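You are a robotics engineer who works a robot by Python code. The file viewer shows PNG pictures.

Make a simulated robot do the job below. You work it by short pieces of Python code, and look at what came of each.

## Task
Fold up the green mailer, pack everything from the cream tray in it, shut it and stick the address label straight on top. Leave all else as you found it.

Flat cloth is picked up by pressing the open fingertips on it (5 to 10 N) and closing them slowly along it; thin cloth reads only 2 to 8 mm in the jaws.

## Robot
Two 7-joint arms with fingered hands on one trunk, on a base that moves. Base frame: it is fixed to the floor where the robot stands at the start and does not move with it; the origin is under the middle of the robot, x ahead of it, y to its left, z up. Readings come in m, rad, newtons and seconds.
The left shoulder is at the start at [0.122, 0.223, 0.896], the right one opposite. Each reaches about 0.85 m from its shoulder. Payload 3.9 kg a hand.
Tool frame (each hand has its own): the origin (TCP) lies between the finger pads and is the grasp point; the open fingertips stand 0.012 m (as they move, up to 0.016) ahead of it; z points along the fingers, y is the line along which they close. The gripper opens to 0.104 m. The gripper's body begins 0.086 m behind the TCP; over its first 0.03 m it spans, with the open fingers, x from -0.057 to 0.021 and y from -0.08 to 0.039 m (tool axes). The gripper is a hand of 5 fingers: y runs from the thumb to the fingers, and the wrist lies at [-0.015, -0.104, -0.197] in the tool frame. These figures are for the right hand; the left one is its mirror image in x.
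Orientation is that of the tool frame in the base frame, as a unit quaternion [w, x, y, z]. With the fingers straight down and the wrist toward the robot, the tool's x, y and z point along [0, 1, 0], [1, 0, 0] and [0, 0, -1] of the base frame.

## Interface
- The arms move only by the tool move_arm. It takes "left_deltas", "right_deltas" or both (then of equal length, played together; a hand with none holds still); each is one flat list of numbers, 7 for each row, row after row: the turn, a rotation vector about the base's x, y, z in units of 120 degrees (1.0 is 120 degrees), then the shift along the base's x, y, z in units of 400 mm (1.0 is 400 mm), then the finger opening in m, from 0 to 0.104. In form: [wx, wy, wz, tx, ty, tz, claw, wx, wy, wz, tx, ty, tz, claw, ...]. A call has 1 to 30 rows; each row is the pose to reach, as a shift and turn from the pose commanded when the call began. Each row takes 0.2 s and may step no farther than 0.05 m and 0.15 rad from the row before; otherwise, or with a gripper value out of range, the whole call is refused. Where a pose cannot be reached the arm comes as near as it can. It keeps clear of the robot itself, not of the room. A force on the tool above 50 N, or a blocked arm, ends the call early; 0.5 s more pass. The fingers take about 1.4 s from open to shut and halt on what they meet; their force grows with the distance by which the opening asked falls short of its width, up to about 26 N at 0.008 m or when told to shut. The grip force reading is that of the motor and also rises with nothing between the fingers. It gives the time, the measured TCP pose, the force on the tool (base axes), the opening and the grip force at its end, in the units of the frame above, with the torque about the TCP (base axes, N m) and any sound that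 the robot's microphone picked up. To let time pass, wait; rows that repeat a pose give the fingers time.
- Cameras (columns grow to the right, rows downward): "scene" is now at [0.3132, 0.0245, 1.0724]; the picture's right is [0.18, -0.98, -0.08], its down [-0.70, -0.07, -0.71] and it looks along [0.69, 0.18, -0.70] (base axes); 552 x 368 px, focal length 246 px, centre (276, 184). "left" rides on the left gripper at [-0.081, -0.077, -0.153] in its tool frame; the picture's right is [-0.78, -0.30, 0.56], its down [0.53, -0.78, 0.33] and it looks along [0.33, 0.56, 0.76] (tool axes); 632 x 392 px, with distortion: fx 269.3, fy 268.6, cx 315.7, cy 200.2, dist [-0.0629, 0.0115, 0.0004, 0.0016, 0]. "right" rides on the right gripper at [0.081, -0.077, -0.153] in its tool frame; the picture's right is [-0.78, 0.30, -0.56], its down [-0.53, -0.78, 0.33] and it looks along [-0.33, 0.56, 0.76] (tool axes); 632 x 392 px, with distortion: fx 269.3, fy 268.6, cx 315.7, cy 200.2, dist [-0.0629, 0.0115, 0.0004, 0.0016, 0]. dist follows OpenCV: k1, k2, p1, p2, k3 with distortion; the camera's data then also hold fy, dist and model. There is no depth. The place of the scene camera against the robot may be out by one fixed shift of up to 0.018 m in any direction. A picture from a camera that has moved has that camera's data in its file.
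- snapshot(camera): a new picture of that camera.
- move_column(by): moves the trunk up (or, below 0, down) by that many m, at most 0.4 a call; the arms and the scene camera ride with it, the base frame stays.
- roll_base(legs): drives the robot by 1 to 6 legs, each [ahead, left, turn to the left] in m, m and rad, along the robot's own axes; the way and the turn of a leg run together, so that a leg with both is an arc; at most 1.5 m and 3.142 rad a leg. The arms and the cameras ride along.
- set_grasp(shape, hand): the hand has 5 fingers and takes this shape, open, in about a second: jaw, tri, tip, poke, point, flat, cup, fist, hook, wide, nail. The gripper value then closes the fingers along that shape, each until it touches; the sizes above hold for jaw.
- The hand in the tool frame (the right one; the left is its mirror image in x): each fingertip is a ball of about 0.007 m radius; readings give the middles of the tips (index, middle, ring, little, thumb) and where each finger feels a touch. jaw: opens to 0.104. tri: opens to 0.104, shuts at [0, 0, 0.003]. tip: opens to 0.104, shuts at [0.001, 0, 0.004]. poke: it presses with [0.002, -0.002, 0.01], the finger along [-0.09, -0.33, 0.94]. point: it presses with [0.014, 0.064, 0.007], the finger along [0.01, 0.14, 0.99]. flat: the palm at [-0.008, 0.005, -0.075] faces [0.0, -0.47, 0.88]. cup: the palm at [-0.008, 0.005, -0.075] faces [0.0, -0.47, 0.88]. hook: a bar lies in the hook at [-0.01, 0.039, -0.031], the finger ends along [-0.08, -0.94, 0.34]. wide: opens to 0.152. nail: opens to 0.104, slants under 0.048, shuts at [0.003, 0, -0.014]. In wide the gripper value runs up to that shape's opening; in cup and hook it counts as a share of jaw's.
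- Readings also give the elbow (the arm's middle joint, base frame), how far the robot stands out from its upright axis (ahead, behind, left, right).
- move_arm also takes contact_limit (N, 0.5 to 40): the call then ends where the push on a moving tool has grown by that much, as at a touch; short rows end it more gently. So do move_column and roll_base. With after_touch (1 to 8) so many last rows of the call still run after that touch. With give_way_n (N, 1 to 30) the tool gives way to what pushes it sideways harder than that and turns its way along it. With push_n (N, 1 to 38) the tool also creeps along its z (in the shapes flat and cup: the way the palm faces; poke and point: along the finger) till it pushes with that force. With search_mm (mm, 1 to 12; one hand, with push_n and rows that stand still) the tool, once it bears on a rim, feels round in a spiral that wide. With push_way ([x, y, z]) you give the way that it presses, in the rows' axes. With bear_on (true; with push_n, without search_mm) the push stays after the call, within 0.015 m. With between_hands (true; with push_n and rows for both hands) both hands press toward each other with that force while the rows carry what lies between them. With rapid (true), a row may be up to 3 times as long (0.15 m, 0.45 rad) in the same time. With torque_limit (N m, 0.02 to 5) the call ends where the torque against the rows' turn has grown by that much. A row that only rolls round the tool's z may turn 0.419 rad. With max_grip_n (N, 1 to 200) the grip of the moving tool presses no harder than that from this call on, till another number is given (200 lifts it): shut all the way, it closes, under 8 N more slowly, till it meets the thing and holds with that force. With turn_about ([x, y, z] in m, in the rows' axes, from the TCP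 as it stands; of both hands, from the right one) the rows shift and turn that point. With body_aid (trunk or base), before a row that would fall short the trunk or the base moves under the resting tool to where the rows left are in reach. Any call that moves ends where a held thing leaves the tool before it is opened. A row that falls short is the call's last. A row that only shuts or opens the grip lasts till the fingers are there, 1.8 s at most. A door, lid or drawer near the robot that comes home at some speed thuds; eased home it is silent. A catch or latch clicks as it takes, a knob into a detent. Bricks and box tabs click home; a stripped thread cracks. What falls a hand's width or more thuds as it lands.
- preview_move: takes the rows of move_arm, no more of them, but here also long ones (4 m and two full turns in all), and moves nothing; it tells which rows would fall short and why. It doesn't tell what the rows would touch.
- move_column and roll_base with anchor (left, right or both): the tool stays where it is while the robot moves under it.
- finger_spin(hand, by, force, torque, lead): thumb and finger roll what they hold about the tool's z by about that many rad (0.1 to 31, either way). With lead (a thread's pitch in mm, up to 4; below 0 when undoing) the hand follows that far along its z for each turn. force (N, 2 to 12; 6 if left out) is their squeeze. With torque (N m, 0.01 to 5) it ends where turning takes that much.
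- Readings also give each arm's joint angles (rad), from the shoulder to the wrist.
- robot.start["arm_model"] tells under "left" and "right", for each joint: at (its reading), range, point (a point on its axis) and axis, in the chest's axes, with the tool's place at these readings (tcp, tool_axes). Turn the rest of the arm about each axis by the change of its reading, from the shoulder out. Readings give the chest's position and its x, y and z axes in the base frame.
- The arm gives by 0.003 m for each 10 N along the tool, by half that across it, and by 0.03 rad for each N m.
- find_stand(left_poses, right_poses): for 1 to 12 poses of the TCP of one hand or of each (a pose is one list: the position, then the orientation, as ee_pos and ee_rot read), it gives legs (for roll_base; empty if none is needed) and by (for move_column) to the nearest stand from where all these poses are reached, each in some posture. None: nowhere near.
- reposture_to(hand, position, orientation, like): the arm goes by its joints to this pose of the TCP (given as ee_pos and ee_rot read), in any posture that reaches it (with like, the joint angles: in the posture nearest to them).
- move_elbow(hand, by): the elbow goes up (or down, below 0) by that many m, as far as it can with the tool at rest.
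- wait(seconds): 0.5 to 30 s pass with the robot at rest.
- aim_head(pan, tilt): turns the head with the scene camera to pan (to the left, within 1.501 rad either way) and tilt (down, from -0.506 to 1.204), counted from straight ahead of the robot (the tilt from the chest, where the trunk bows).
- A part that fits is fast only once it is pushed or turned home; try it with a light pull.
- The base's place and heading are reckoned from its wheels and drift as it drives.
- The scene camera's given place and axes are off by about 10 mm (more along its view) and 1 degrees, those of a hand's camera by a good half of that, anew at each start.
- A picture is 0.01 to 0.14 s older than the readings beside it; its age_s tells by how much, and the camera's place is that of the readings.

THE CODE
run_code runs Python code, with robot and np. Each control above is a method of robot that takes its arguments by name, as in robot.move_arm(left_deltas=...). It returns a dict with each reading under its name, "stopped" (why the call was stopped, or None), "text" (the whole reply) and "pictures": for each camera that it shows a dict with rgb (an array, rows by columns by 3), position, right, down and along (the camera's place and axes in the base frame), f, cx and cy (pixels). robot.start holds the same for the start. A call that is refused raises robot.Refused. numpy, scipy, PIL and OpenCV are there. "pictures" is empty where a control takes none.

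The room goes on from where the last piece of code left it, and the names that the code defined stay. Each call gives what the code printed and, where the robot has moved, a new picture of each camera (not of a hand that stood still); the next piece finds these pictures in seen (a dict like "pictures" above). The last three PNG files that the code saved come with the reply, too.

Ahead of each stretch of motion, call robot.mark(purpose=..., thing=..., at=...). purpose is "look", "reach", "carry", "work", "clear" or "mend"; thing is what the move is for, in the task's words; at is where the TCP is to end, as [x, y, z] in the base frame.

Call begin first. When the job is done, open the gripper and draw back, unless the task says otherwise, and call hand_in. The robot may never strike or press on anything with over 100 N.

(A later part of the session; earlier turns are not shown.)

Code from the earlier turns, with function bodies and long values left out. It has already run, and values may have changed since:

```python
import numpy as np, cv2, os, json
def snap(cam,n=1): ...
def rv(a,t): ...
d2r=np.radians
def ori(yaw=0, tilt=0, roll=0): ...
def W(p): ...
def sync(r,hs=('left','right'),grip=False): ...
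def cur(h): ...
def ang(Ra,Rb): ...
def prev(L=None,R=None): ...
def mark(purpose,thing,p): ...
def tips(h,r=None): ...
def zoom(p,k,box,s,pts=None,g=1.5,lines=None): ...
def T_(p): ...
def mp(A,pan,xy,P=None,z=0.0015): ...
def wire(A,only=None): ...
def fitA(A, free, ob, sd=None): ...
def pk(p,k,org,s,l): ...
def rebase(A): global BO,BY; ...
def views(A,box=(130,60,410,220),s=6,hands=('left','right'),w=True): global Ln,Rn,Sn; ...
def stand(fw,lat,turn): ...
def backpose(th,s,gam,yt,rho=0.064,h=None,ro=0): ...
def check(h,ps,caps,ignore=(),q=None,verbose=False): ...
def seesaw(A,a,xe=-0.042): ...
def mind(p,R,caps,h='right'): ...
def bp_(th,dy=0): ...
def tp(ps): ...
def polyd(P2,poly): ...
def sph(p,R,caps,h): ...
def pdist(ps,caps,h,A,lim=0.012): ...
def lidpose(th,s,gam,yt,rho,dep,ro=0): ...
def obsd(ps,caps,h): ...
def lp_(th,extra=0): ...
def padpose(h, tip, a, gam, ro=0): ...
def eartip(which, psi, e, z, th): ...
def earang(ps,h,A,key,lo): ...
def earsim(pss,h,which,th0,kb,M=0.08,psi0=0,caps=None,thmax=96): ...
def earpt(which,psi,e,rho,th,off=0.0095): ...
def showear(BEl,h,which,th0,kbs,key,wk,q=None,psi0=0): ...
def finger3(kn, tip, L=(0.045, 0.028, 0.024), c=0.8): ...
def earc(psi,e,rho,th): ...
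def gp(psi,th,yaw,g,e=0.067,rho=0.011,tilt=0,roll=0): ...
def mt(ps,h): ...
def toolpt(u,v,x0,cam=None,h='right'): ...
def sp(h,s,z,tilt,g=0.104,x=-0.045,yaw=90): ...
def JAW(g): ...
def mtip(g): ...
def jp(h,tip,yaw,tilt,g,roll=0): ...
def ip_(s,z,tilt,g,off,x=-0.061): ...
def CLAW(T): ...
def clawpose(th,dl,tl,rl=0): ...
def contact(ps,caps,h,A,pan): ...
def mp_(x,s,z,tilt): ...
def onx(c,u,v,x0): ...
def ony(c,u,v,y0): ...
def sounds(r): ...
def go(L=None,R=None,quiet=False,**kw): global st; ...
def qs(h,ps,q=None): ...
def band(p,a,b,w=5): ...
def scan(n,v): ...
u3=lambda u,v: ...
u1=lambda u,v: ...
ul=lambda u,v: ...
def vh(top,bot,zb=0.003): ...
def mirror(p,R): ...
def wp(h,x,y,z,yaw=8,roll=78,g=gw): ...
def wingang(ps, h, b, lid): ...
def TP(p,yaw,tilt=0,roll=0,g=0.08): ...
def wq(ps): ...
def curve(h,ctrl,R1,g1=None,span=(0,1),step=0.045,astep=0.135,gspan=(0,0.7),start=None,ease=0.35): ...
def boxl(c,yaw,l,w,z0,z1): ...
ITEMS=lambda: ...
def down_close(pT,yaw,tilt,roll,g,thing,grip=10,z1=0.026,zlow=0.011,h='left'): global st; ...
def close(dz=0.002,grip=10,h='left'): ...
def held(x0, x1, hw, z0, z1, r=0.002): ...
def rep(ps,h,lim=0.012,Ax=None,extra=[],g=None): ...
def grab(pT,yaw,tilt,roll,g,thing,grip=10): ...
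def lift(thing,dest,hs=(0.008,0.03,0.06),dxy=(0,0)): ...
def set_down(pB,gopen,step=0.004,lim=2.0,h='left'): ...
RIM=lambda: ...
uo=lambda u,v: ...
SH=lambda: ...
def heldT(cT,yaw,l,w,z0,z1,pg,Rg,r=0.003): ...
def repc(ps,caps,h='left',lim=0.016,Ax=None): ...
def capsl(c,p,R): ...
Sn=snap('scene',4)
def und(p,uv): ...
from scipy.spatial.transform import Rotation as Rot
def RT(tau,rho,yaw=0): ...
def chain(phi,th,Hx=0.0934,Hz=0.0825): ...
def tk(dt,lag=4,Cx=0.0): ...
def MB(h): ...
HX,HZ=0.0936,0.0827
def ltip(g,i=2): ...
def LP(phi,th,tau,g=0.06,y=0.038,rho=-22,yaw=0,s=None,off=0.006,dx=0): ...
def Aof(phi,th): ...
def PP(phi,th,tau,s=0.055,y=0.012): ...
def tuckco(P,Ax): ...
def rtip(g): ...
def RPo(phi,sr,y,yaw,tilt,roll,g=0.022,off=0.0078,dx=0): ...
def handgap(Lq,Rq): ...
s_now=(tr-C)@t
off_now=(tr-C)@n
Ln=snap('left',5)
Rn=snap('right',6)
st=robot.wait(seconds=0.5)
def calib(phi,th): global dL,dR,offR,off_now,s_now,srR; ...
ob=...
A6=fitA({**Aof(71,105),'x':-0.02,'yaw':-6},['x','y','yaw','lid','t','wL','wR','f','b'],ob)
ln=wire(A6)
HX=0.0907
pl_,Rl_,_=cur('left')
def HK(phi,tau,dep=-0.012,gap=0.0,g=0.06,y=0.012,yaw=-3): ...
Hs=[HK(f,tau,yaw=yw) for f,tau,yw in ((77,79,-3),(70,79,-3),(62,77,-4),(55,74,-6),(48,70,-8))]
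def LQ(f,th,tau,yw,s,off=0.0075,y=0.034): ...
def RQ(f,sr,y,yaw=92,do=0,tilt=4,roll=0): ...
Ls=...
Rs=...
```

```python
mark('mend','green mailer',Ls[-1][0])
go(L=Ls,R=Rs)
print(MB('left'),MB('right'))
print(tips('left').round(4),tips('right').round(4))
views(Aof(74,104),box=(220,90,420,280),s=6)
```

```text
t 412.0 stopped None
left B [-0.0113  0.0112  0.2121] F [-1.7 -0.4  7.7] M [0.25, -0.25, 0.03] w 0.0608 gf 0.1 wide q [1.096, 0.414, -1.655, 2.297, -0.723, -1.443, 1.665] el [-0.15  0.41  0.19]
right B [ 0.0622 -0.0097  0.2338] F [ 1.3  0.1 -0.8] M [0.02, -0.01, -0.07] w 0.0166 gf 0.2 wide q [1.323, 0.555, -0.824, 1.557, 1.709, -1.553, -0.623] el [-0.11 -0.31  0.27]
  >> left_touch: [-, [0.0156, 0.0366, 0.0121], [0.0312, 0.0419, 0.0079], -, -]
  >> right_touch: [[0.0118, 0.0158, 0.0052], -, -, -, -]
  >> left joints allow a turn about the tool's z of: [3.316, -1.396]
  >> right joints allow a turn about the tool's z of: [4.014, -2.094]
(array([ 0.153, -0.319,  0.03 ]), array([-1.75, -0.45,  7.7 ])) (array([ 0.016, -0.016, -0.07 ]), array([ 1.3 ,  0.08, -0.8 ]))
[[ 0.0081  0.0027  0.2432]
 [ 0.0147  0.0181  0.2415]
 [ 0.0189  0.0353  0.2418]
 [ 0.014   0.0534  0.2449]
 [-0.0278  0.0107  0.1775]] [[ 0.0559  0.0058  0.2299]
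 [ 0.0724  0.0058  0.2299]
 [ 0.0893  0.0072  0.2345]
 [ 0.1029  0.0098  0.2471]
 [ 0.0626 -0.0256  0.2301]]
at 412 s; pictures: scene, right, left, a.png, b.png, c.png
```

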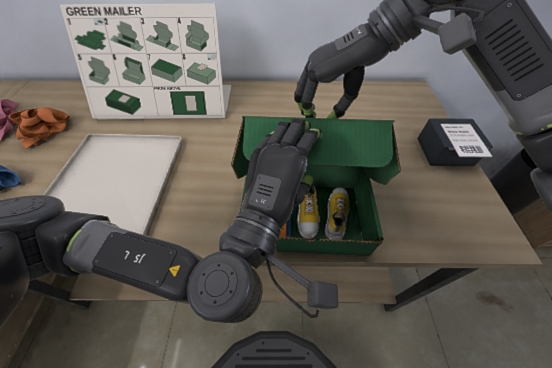

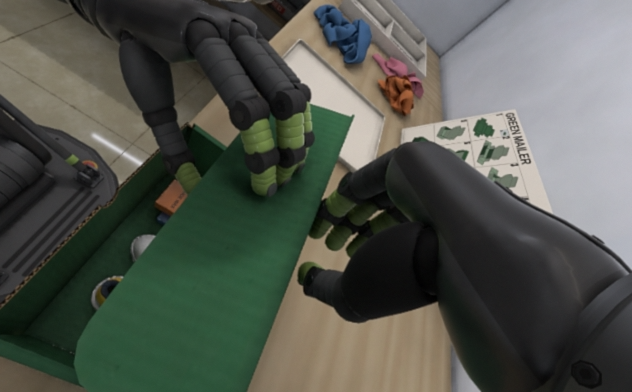

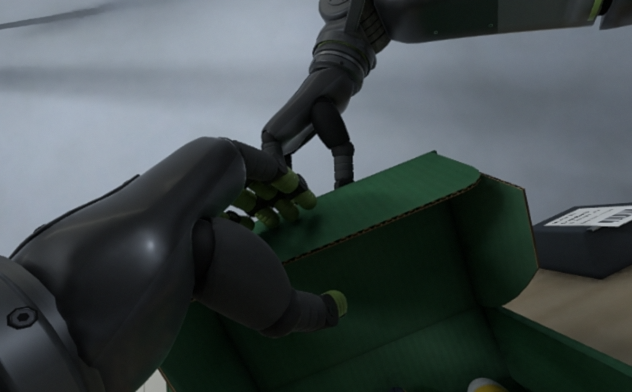

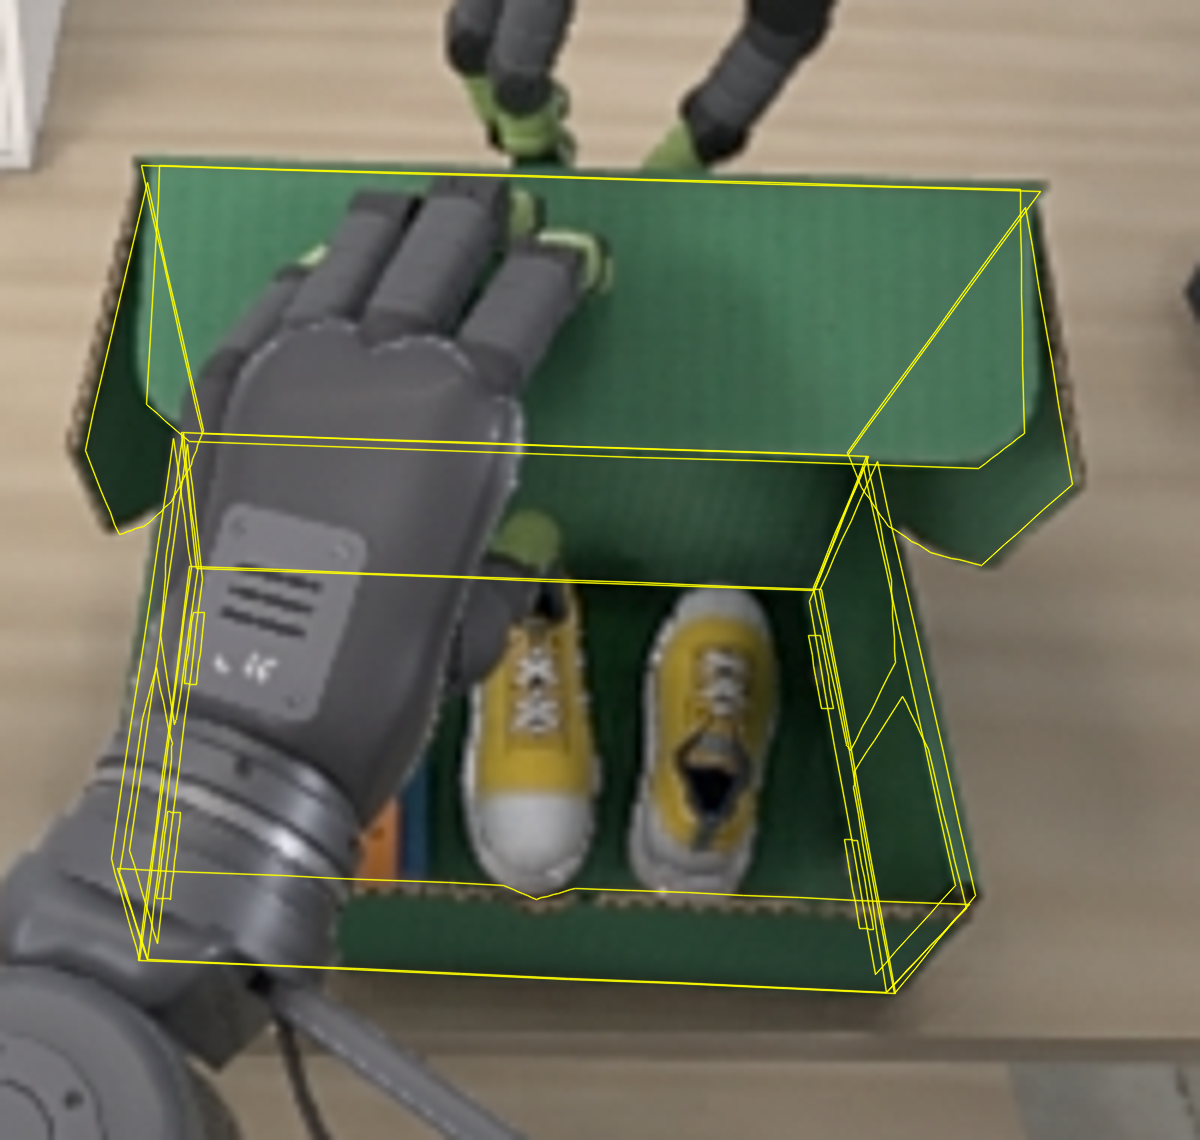

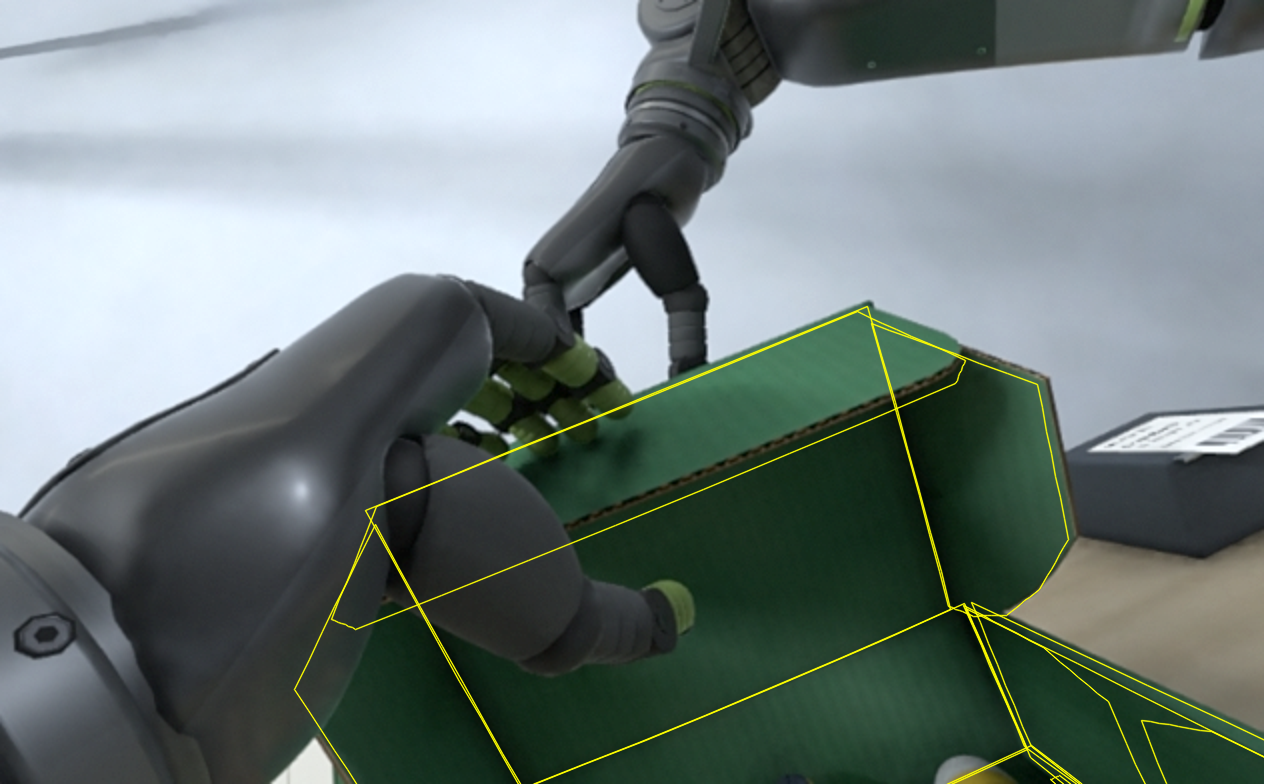

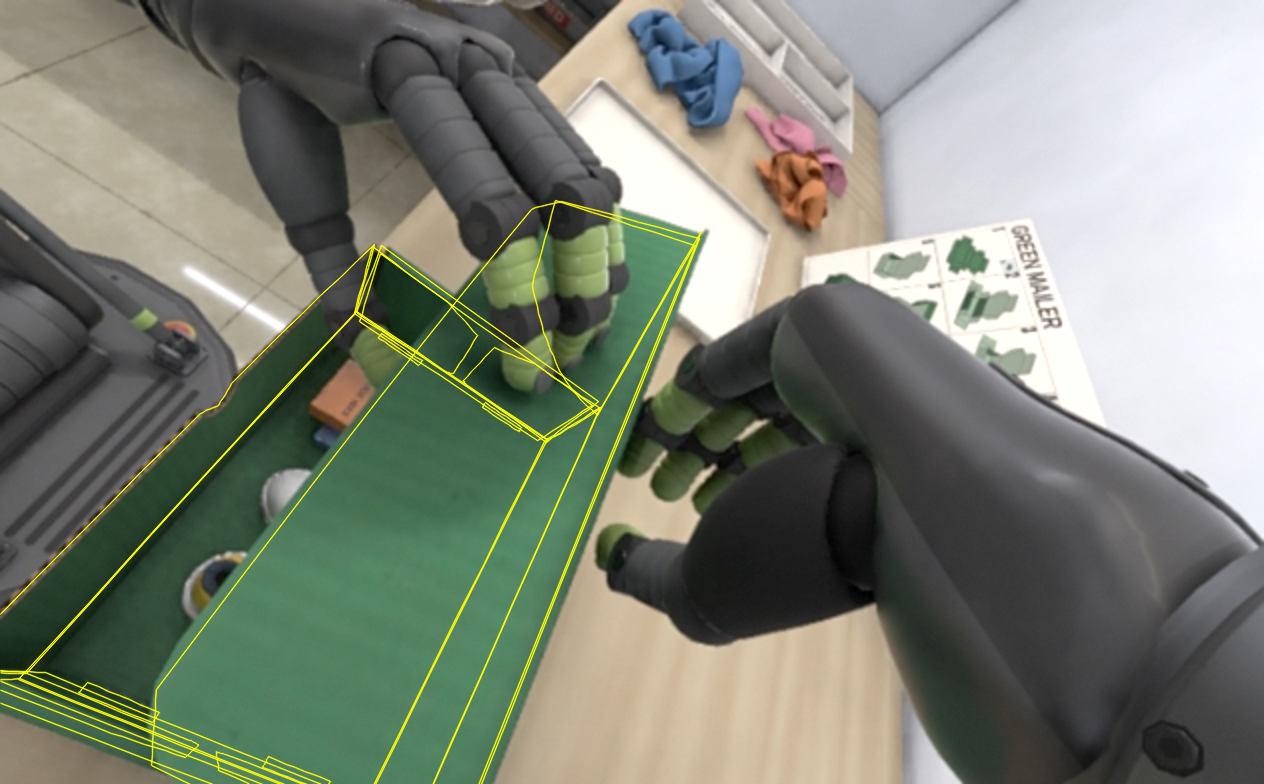

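```python
sync(st);calib(74,101)
dLq=cur('left')[0]-LQ(74,101,60,-3,s_now,off_now)[0];dRq=cur('right')[0]-RQ(74,srR,0.006,92,offR-0.0058)[0];print(dLq,dRq)
def add(P_,d): return P_[0]+d,P_[1],P_[2]
Ls=[add(LQ(f,th,tau,-3,s,off_now),dLq) for f,th,tau,s in [(72.5,102,60,s_now+0.001),(71,103,59.5,s_now+0.002),(69,103,59,s_now+0.003),(67,103,58,s_now+0.004)]]
Rs=[add(RQ(f,sr,0.006,92,offR-0.0058-0.0005),dRq) for f,sr in [(72.5,srR-0.001),(71,srR-0.002),(69,srR-0.003),(67,srR-0.004)]]
mark('work','green mailer',Rs[-1][0])
go(L=Ls,R=Rs)
print(MB('left'),MB('right'))
views(Aof(67,103),box=(220,90,420,280),s=6)
```

```text
left s,off 0.024 0.0085 right s,off 0.1511 0.0071
[-0.001   0.0012 -0.002 ] [-0.0002 -0.0007  0.001 ]
!! off right 0.0064 0.008
t 413.5 stopped None
left B [-0.0351  0.0097  0.1965] F [-1.4  0.1  3.6] M [0.15, -0.14, -0.01] w 0.0603 gf 0.0 wide q [1.054, 0.4, -1.689, 2.337, -0.747, -1.501, 1.648] el [-0.16  0.4   0.17]
right B [ 0.0509 -0.0092  0.2282] F [ 5.1 -0.5  4.4] M [0.06, 0.07, -0.08] w 0.0166 gf 0.1 wide q [1.29, 0.583, -0.819, 1.628, 1.7, -1.527, -0.585] el [-0.11 -0.32  0.27]
  >> left_touch: [-, -, [0.0311, 0.0339, 0.0084], -, -]
  >> right_touch: [[0.009, 0.0137, 0.0106], -, -, -, -]
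  >> left joints allow a turn about the tool's z of: [3.316, -1.396]
  >> right joints allow a turn about the tool's z of: [3.84, -2.269]
(array([ 0.095, -0.182, -0.01 ]), array([-1.36,  0.05,  3.6 ])) (array([ 0.08 ,  0.046, -0.08 ]), array([ 5.12, -0.52,  4.4 ]))
at 414 s; pictures: scene, right, left, a.png, b.png, c.png
```

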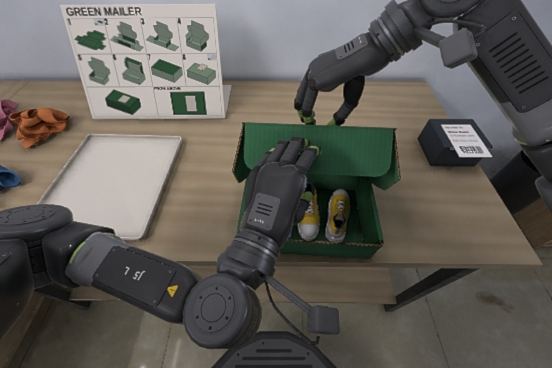

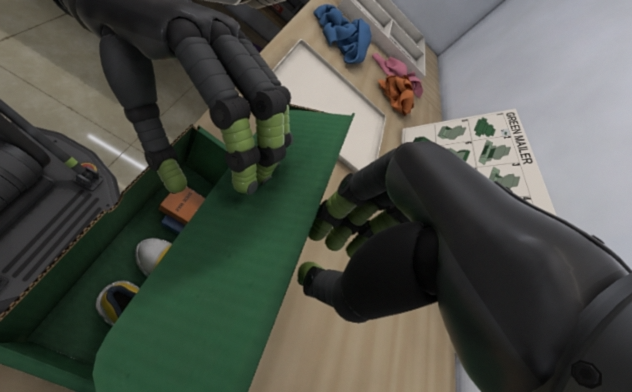

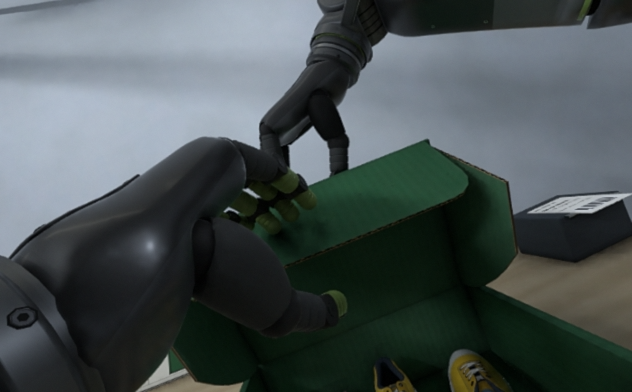

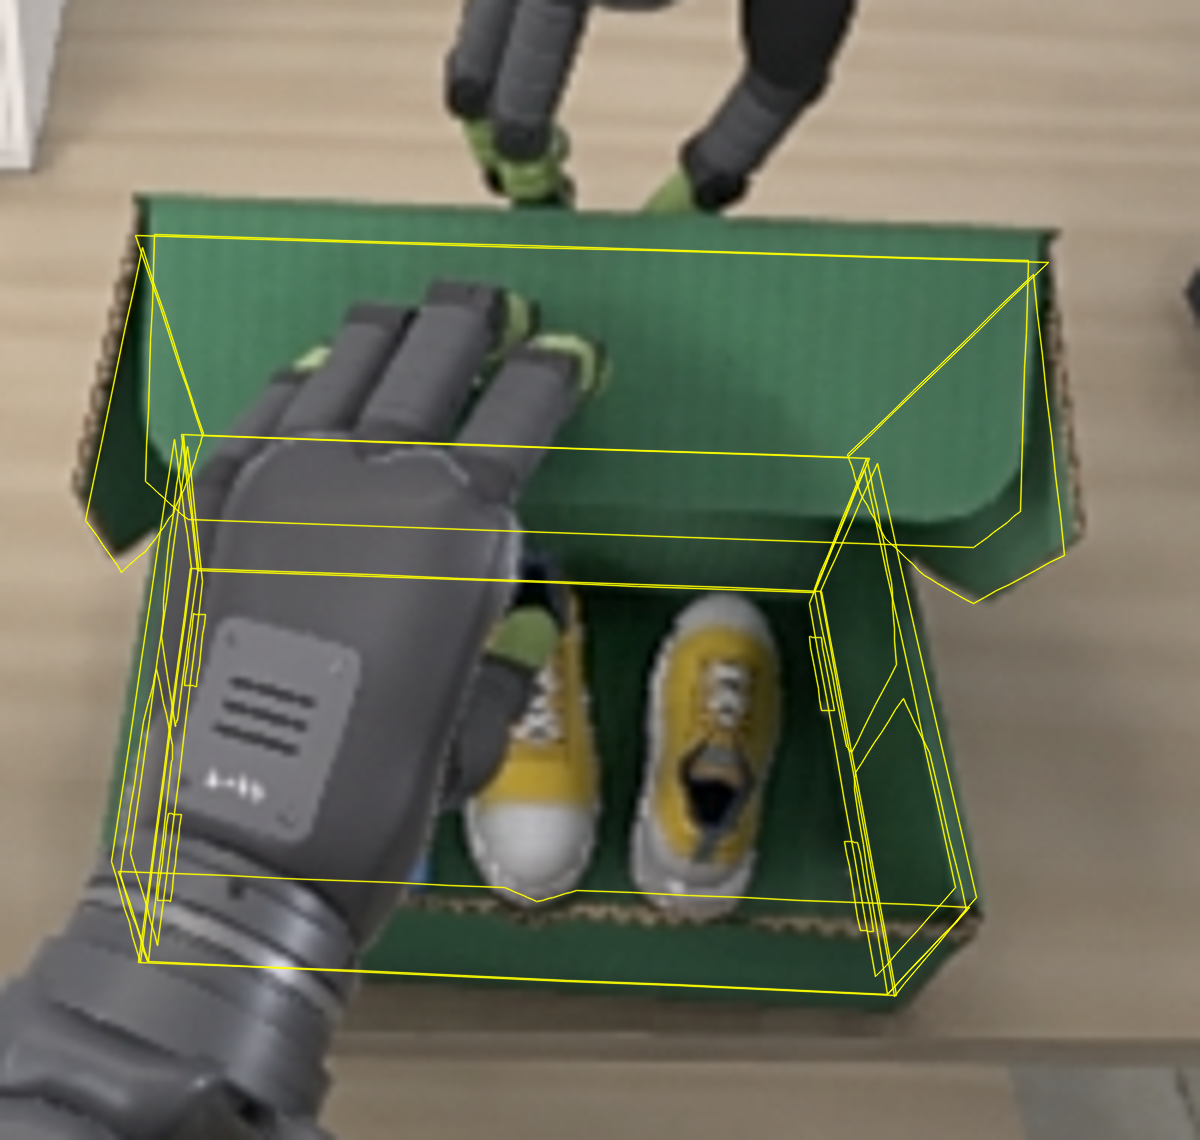

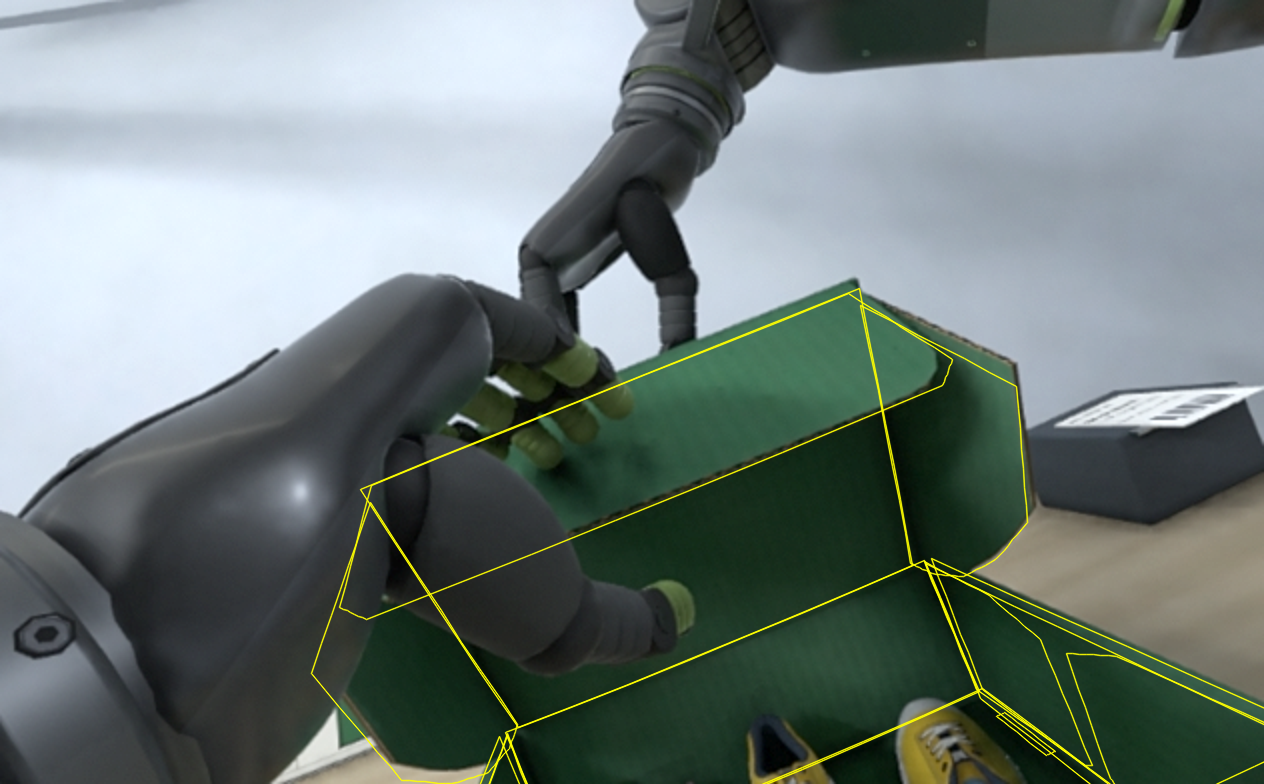

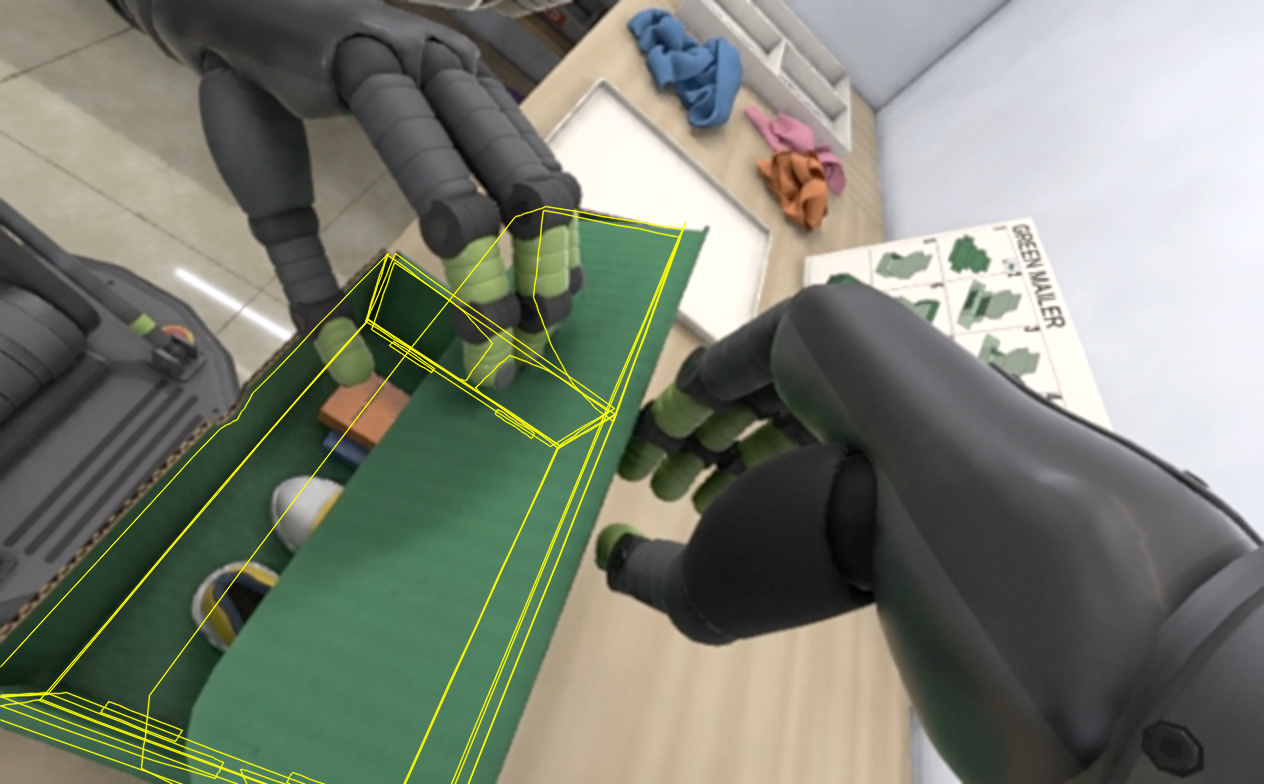

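```python
Sn=snap('scene',6);Ln=snap('left',6);Rn=snap('right',4)
ob=pk(Sn,'scene',(220,90),6,[(134,194,'lid',(.338,.122)),(1060,230,'lid',(.338,-.122)),(1084,537,'wR',(.306,-.1955)),(986,602,'wR',(.243,-.1955)),(73,493,'wL',(.306,.1955)),(117,555,'wL',(.243,.1955)),(620,512,'t',(.415,.1),(.415,-.1)),(880,521,'t',(.415,.1),(.415,-.1)),(897,1011,'base',(-.087,-.133)),(380,984,'base',(-.087,-.1),(-.087,.1)),(700,918,'f',(-.1695,.1),(-.1695,-.1)),(940,932,'f',(-.1695,.1),(-.1695,-.1)),(981,916,'sR',(-.087,-.2155))])
ob+=pk(Ln,'left',(0,0),2,[(857,279,'lid',(.338,-.122)),(1016,363,'wR',(.306,-.1955)),(1034,505,'wR',(.243,-.1955)),(393,760,'wL',(.243,.1955)),(600,518,'t',(.415,.1),(.415,-.1)),(880,407,'t',(.415,.1),(.415,-.1))])
ob+=pk(Rn,'right',(0,0),2,[(708,227,'lid',(.338,.122)),(540,640,'t',(.338,.1),(.338,-.1)),(400,415,'t',(.415,.1),(.415,-.1)),(260,598,'t',(.415,.1),(.415,-.1)),(20,612,'f',(-.1695,.1),(-.1695,-.1)),(300,335,'f',(-.1695,.1),(-.1695,-.1))])
A8=fitA({**Aof(72,112),'x':-0.004},['x','y','yaw','lid','t','wL','wR','f','b'],ob);print('phi',180-A8['b']-A8['lid'])
print(tuckco(tips('left'),A8));print([T_(W(mp(A8,'base',c))) for c in [(-.087,.133),(-.087,-.133)]])
zoom(Ln,'left',(440,255,520,315),16,None,3.0,None).save('a.png')
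zoom(Ln,'left',(190,340,290,392),13,None,3.0,None).save('b.png')
zoom(Ln,'left',(0,0,632,392),2,None,1.8,wire(A8)).save('c.png')
```

```text
{'x': -0.0035, 'y': -0.0007, 'yaw': -1.3561, 'lid': 19.125, 't': 111.7294, 'wL': 77.5484, 'wR': 77.8821, 'f': 86.282, 'b': 89.3711} res [ 1.6  0.9 -0.4  1.8  0.1  0.2  1.   0.5  0.9 -1.5 -0.2  0.2  0.8  0.  -0.2  0.5 -0.8  0.4  0.2 -0.9  0.3 -1.1  0.5 -1.5 -1.1  0.7  0.5 -0.   1.3
 -1.   0.1 -1.   1.8  0.6 -1.1  0.1  0.1 -0.6]
phi 71.5039
[[ 0.0452  0.0017 -0.0165]
 [ 0.0429  0.0173 -0.0109]
 [ 0.0447  0.0342 -0.0066]
 [ 0.0408  0.0526 -0.0146]
 [ 0.1161  0.0086  0.0078]]
[array([-0.1993,  0.1219,  0.0015]), array([-0.215 , -0.1436,  0.0015])]
at 414 s; pictures: a.png, b.png, c.png
```

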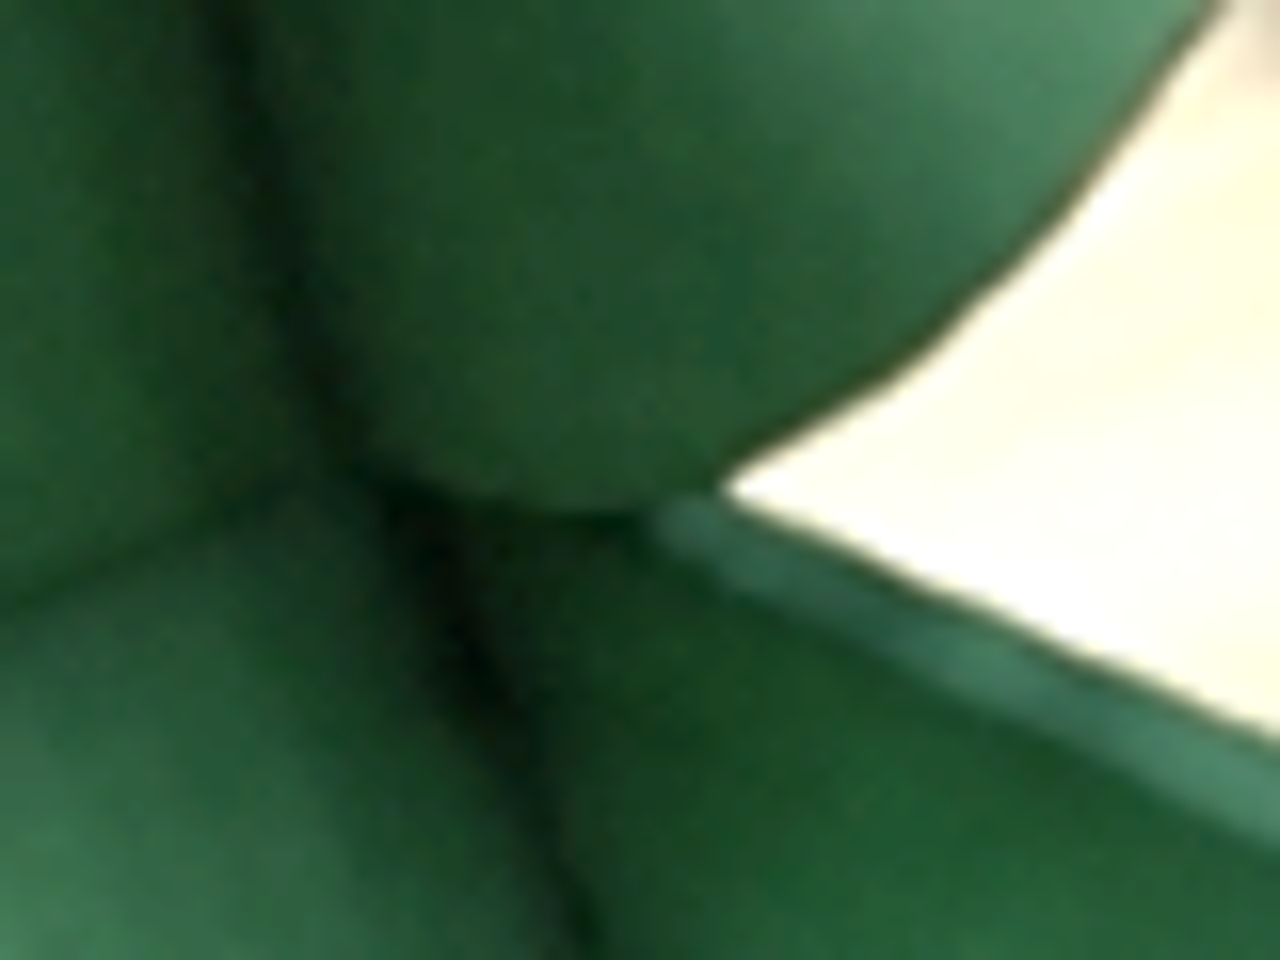

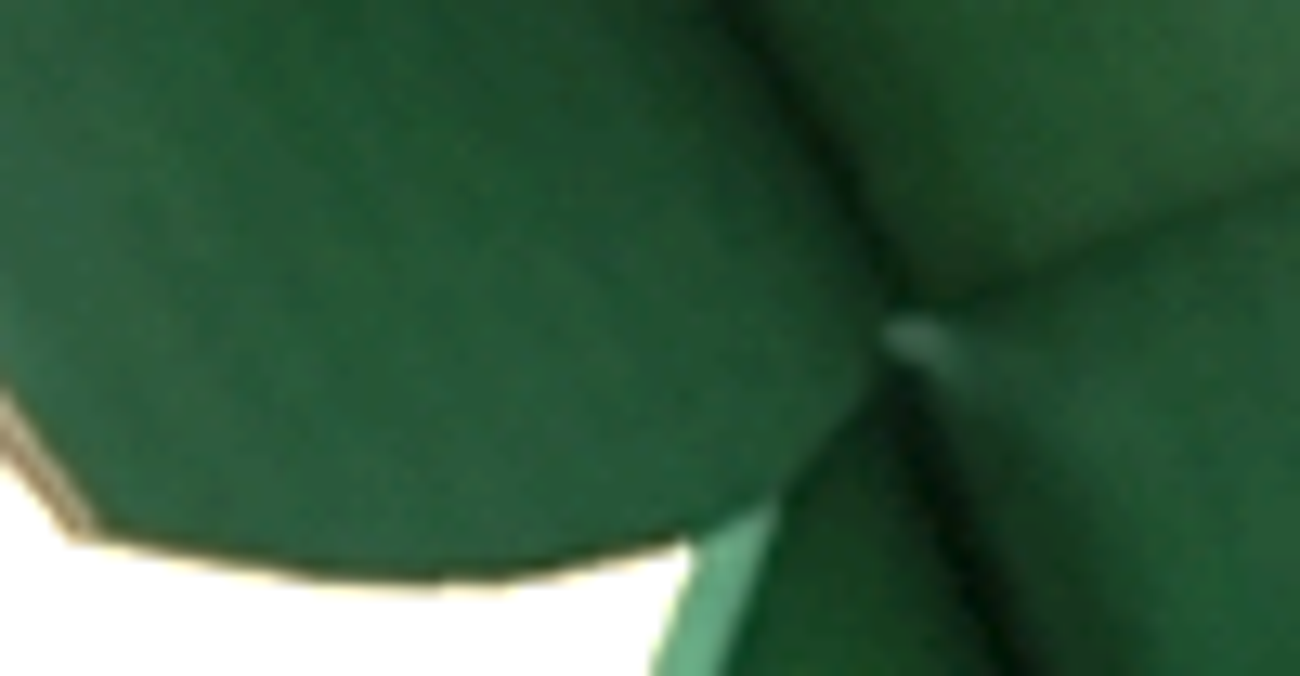

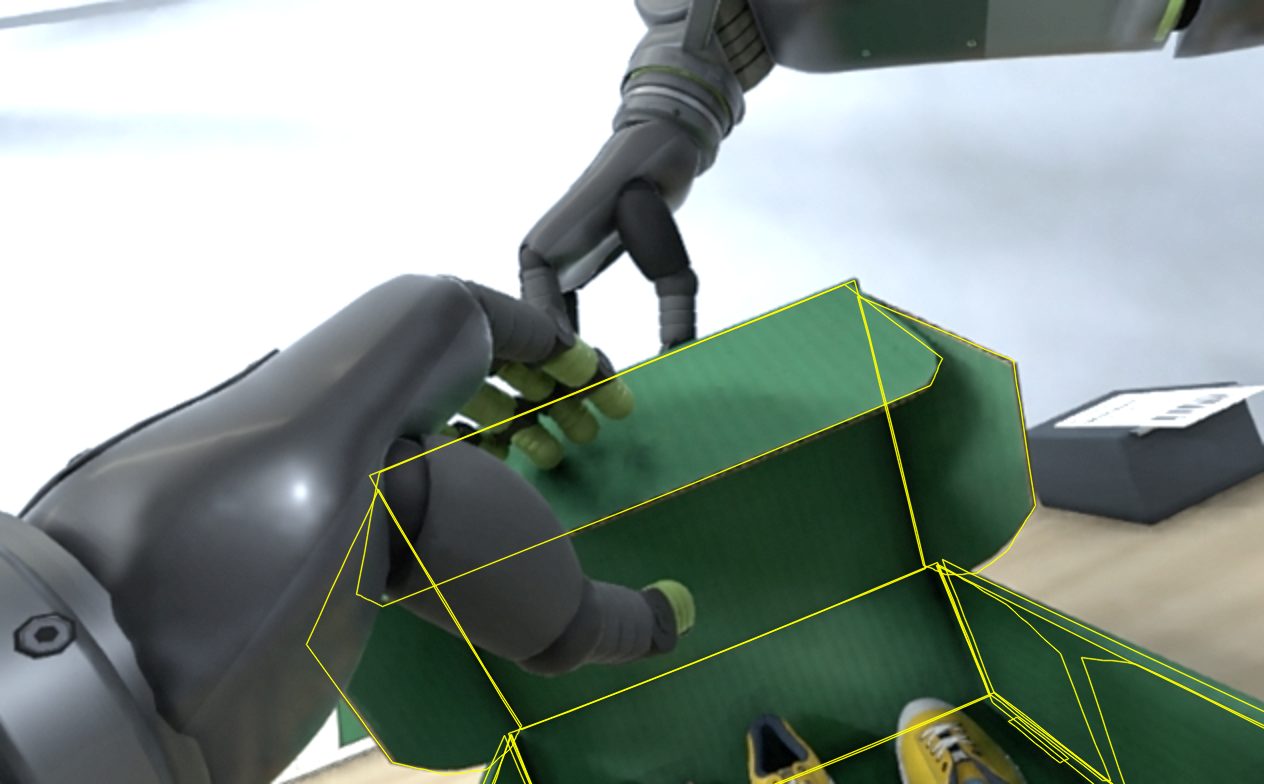

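```python
A=rebase({**A8,'b':88.5,'lid':20.0});HX=0.0892;sync(st)
calib(71.5,112)
def lidf(phi): return np.array([-np.cos(d2r(phi)),0,np.sin(d2r(phi))]),np.array([np.sin(d2r(phi)),0,np.cos(d2r(phi))])
def CP(h,phi,w,g=0.076,st_=0.120,dt=0.046,dz=0.0,slope=12,ix=(-0.0075,0.006)):
    u,n=lidf(phi);H=np.array([HX,0,HZ]);C=H+0.169*u
    th=H+st_*u+dt*(-n*np.sin(d2r(w))+np.array([0,-np.cos(d2r(w)),0]))+[0,-0.122-0.009,0]
    ti=np.array(JAW(g)[2][1]);tt=np.array(JAW(g)[12][1]);Ld=np.linalg.norm(ti-tt)
    I=C+[ix[0],0,ix[1]+dz];I[1]=th[1]+np.sqrt(max(1e-6,Ld**2-(I[0]-th[0])**2-(I[2]-th[2])**2))
    a=(I-th)/Ld;best=None
    R0=Rot.align_vectors([a,[0.3,0.67,-0.68]],[(ti-tt)/Ld,[0,0,1]],weights=[1000,1])[0].as_matrix()
    for r in np.arange(-70,70,0.5):
        R=rv(a,d2r(r))@R0;e=abs(np.degrees(np.arcsin(R[2,0]))-slope)
        if best is None or e<best[0]:best=(e,R)
    R=best[1];p=I-R@ti
    if h=='left':p,R=mirror(p,R)
    return p,R,g
def yt(R): 
    y=R[:,1];return round(np.degrees(np.arctan2(y[1],y[0]))),round(np.degrees(np.arcsin(y[2])))
for phi in (76,68,60,50,42):
    P_=CP('right',phi,93);Ax={**Aof(phi,phi),'wR':93,'wL':93}
    print(phi,P_[0].round(3),yt(P_[1]),'idx y',(P_[0]+P_[1]@rtip(0.076)).round(3),'wrist',(P_[0]+P_[1]@[-0.015,-0.104,-0.197]).round(2),pdist(P_,JAW(0.076),'right',Ax,0.015),obsd(P_,JAW(0.076),'right'))
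ps=[CP('right',f,93) for f in (76,68,60,50,42)];qs('right',ps)
pl=[CP('left',f,93) for f in (76,68,60,50,42)];qs('left',pl);prev(L=pl,R=ps)
```

```text
box in table frame [-0.1203 -0.016   0.    ] -3.38
left s,off 0.0454 0.0081 right s,off 0.1483 0.0069
76 [ 0.031 -0.102  0.222] (62, 45) idx y [ 0.041 -0.069  0.253] wrist [-0.   -0.32  0.28] {'lid': (0.8, 5.9, '-'), 't': (-2.3, 2.9, '-'), 'wR': (-0.0, 12.9, '-')} {}
68 [ 0.013 -0.103  0.213] (68, 48) idx y [ 0.018 -0.071  0.245] wrist [ 0.01 -0.32  0.26] {'lid': (1.2, 5.9, '-'), 't': (-2.3, 2.9, '-'), 'wR': (-0.0, 12.9, '-')} {}
60 [-0.003 -0.103  0.201] (76, 51) idx y [-0.003 -0.072  0.235] wrist [ 0.02 -0.32  0.23] {'lid': (1.0, 5.9, '-'), 't': (-2.3, 2.9, '-'), 'wR': (-0.0, 12.9, '-')} {}
50 [-0.021 -0.103  0.183] (88, 53) idx y [-0.027 -0.074  0.218] wrist [ 0.05 -0.31  0.21] {'lid': (0.1, 5.9, '-'), 't': (-2.3, 2.9, '-'), 'wR': (0.0, 12.9, '-')} {}
42 [-0.033 -0.103  0.167] (98, 53) idx y [-0.044 -0.075  0.202] wrist [ 0.08 -0.3   0.19] {'lid': (-1.2, 5.9, '-'), 't': (-2.3, 2.9, '-'), 'wR': (0.0, 12.9, '-')} {}
0 [ 0.031 -0.102  0.222] [ 0.44  0.8  -0.07  1.86  2.03 -1.1  -0.7 ] 0.0 0.0 [-0.26 -0.4   0.14]
1 [ 0.013 -0.103  0.213] [ 0.42  0.62  0.06  1.8   2.02 -1.34 -0.76] 0.0 0.0 [-0.25 -0.36  0.11]
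2 [-0.003 -0.103  0.201] [ 0.45  0.54  0.07  1.7   2.09 -1.52 -0.83] 0.0 0.0 [-0.25 -0.34  0.1 ]
3 [-0.021 -0.103  0.183] [ 0.51  0.54 -0.03  1.57  2.2  -1.68 -0.94] 0.0 0.0 [-0.23 -0.33  0.1 ]
4 [-0.033 -0.103  0.167] [ 0.58  0.56 -0.18  1.46  2.28 -1.79 -1.03] 0.0 0.0 [-0.21 -0.34  0.12]
0 [0.031 0.102 0.222] [ 1.38  0.89 -1.45  1.81 -0.36  0.48  1.93] 0.0 0.0 [-0.22  0.53  0.29]
1 [0.013 0.103 0.213] [ 1.29  0.87 -1.39  1.75 -0.26  0.65  1.77] 0.0 0.0 [-0.22  0.52  0.28]
2 [-0.003  0.103  0.201] [ 1.24  0.81 -1.37  1.65 -0.22  0.86  1.69] 0.0 0.0 [-0.21  0.51  0.26]
3 [-0.021  0.103  0.183] [ 1.22  0.71 -1.37  1.49 -0.23  1.13  1.65] 0.0 0.0 [-0.19  0.49  0.25]
4 [-0.033  0.103  0.167] [ 1.23  0.62 -1.4   1.36 -0.26  1.34  1.63] 0.0 0.0 [-0.17  0.46  0.24]
preview 5 every row is in reach
left fingertips at the last pose, as now bent (base frame): [[0.411, 0.242, 0.977], [0.428, 0.24, 0.973], [0.444, 0.243, 0.969], [0.461, 0.248, 0.978], [0.409, 0.287, 0.917]]
right fingertips at the last pose, as now bent (base frame): [[0.466, 0.077, 0.955], [0.477, 0.089, 0.952], [0.491, 0.098, 0.951], [0.508, 0.102, 0.957], [0.478, 0.064, 0.93]]
at 414 s; pictures: scene
```

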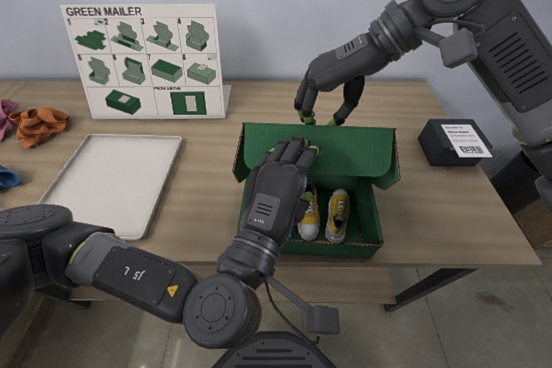

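```python
pl_,Rl_,_=cur('left');pr_,Rr_,_=cur('right')
print([(yw,round(ang(Rl_,RT(58,-22,yw)),3)) for yw in (-3,-2,-1,0)],s_now,off_now,srR,offR)
dLq=pl_-LQ(71.5,112,58,-1.5,s_now,off_now)[0];dRq=pr_-RQ(71.5,srR,0.007,93,offR-0.0058)[0];print(dLq,dRq)
L1=[add(LQ(f,th,tau,-1.5,s,off_now),dLq) for f,th,tau,s in [(73,107,58,0.040),(74.5,103,59,0.035),(75.5,103,59,0.033)]]
R1=[RQ(f,0.15,0.007,93,offR-0.0058+d) for f,d in [(73,0),(74.5,0),(76,0.005)]]
Ph=CP('right',76,93);Ph=(Ph[0]+[0.002,-0.018,0.009],Ph[1],0.076)
R2=curve('right',[R1[-1][0]+[0.012,-0.01,0.04],[0.06,-0.10,0.285],Ph[0]+[0.002,-0.012,0.018],Ph[0]],Ph[1],0.076,span=(0.2,1.0),gspan=(0.0,0.7),start=R1[-1],ease=0.2,step=0.03)
Ax={**Aof(76,103),'wR':77,'wL':76}
for q_ in R2: print(q_[0].round(3),round(q_[2],3),pdist(q_,JAW(q_[2]),'right',Ax,0.02),handgap(L1[-1],q_)[0])
prev(L=L1+[L1[-1]]*len(R2),R=R1+R2)
```

```text
[(-3, np.float64(0.026)), (-2, np.float64(0.009)), (-1, np.float64(0.009)), (0, np.float64(0.026))] 0.04541607199225721 0.008119625065774343 0.14826379585619112 0.006911647554264771
[0.0019 0.0004 0.0036] [-0.0009  0.0007 -0.0003]
[ 0.076 -0.015  0.252] 0.027 {'lid': (12.4, 2.9, '-'), 't': (12.9, 2.9, '+')} 0.044
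[ 0.077 -0.029  0.269] 0.037 {} 0.053
[ 0.074 -0.051  0.278] 0.048 {} 0.061
[ 0.067 -0.075  0.281] 0.059 {'lid': (14.4, 12.9, '-'), 't': (14.5, 12.9, '-')} 0.069
[ 0.058 -0.098  0.278] 0.07 {'lid': (6.6, 12.9, '-'), 't': (10.8, 12.9, '-'), 'wR': (12.0, 12.9, '-')} 0.079
[ 0.047 -0.116  0.267] 0.076 {'wR': (18.6, 12.9, '-')} 0.086
[ 0.038 -0.125  0.25 ] 0.076 {'wR': (17.7, 12.9, '-')} 0.089
[ 0.033 -0.12   0.231] 0.076 {'lid': (7.4, 5.9, '-'), 't': (7.5, 5.9, '-'), 'wR': (5.6, 12.9, '-')} 0.084
preview 11 every row is in reach
left fingertips at the last pose, as now bent (base frame): [[0.483, 0.183, 1.027], [0.484, 0.2, 1.023], [0.48, 0.216, 1.02], [0.473, 0.233, 1.027], [0.445, 0.178, 0.962]]
right fingertips at the last pose, as now bent (base frame): [[0.54, 0.087, 1.017], [0.555, 0.089, 1.014], [0.573, 0.088, 1.014], [0.588, 0.081, 1.021], [0.541, 0.066, 0.995]]
at 414 s; pictures: scene
```

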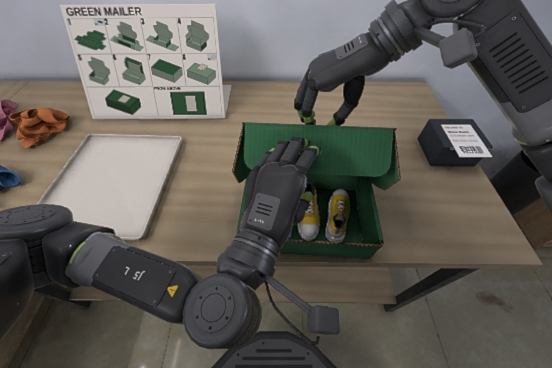

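```python
L1=[LQ(f,th,tau,-1.5,s,0.007) for f,th,tau,s in [(73,107,58,0.039),(74.5,104,59,0.034),(75.5,104,59,0.032)]]
R1=[RQ(f,0.15,0.007,93,offR-0.0058+d) for f,d in [(73,0.001),(74.5,0.003),(76,0.008)]]
Ph=(Ph[0]+[0.002,-0.002,0.002],Ph[1],0.076)
R2=curve('right',[R1[-1][0]+[0.012,-0.01,0.045],[0.062,-0.11,0.297],Ph[0]+[0.002,-0.012,0.018],Ph[0]],Ph[1],0.076,span=(0.2,1.0),gspan=(0.0,0.7),start=R1[-1],ease=0.2,step=0.035)
rep(R2,'right',0.02,Ax=Ax)
mark('mend','green mailer',Ph[0])
go(L=L1+[L1[-1]]*len(R2),R=R1+R2)
print(MB('left'),MB('right'));print(tips('left').round(4),tips('right').round(4))
views(Ax,box=(220,70,440,280),s=6)
```

```text
8 rows; near {'lid': (9.3, 2.9, 7), 't': (9.1, 2.9, 7), 'wR': (8.0, 12.9, 7)}
!! off right 0.0054 0.005
t 416.3 stopped None
left B [-0.0134  0.0091  0.2119] F [-0.3 -0.1  3.9] M [0.17, -0.16, 0.02] w 0.0599 gf 0.1 wide q [1.086, 0.41, -1.639, 2.314, -0.691, -1.45, 1.655] el [-0.17  0.4   0.19]
right B [ 0.0319 -0.1235  0.2293] F [-0.4  0.9  0.5] M [0.07, -0.02, 0.0] w 0.0757 gf 0.2 wide q [0.476, 0.976, -0.197, 1.827, 2.241, -0.998, -0.831] el [-0.27 -0.44  0.19]
  >> left_touch: [-, -, [0.031, 0.0393, 0.0072], -, -]
  >> right_touch: [-, [-0.0114, 0.0408, 0.0085], -, -, -]
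  >> left joints allow a turn about the tool's z of: [3.316, -1.396]
  >> right joints allow a turn about the tool's z of: [0.698, -2.443]
(array([ 0.112, -0.205,  0.02 ]), array([-0.35, -0.1 ,  3.9 ])) (array([ 0.06 , -0.041,  0.   ]), array([-0.36,  0.85,  0.5 ]))
[[ 0.0071  0.0011  0.2425]
 [ 0.0128  0.0164  0.2391]
 [ 0.0165  0.0339  0.2388]
 [ 0.0121  0.052   0.2437]
 [-0.0308  0.0081  0.1778]] [[ 0.0407 -0.0911  0.2593]
 [ 0.0577 -0.0958  0.2567]
 [ 0.0736 -0.1035  0.2554]
 [ 0.0868 -0.1154  0.2639]
 [ 0.0167 -0.1496  0.1939]]
at 416 s; pictures: scene, right, left, a.png, b.png, c.png
```

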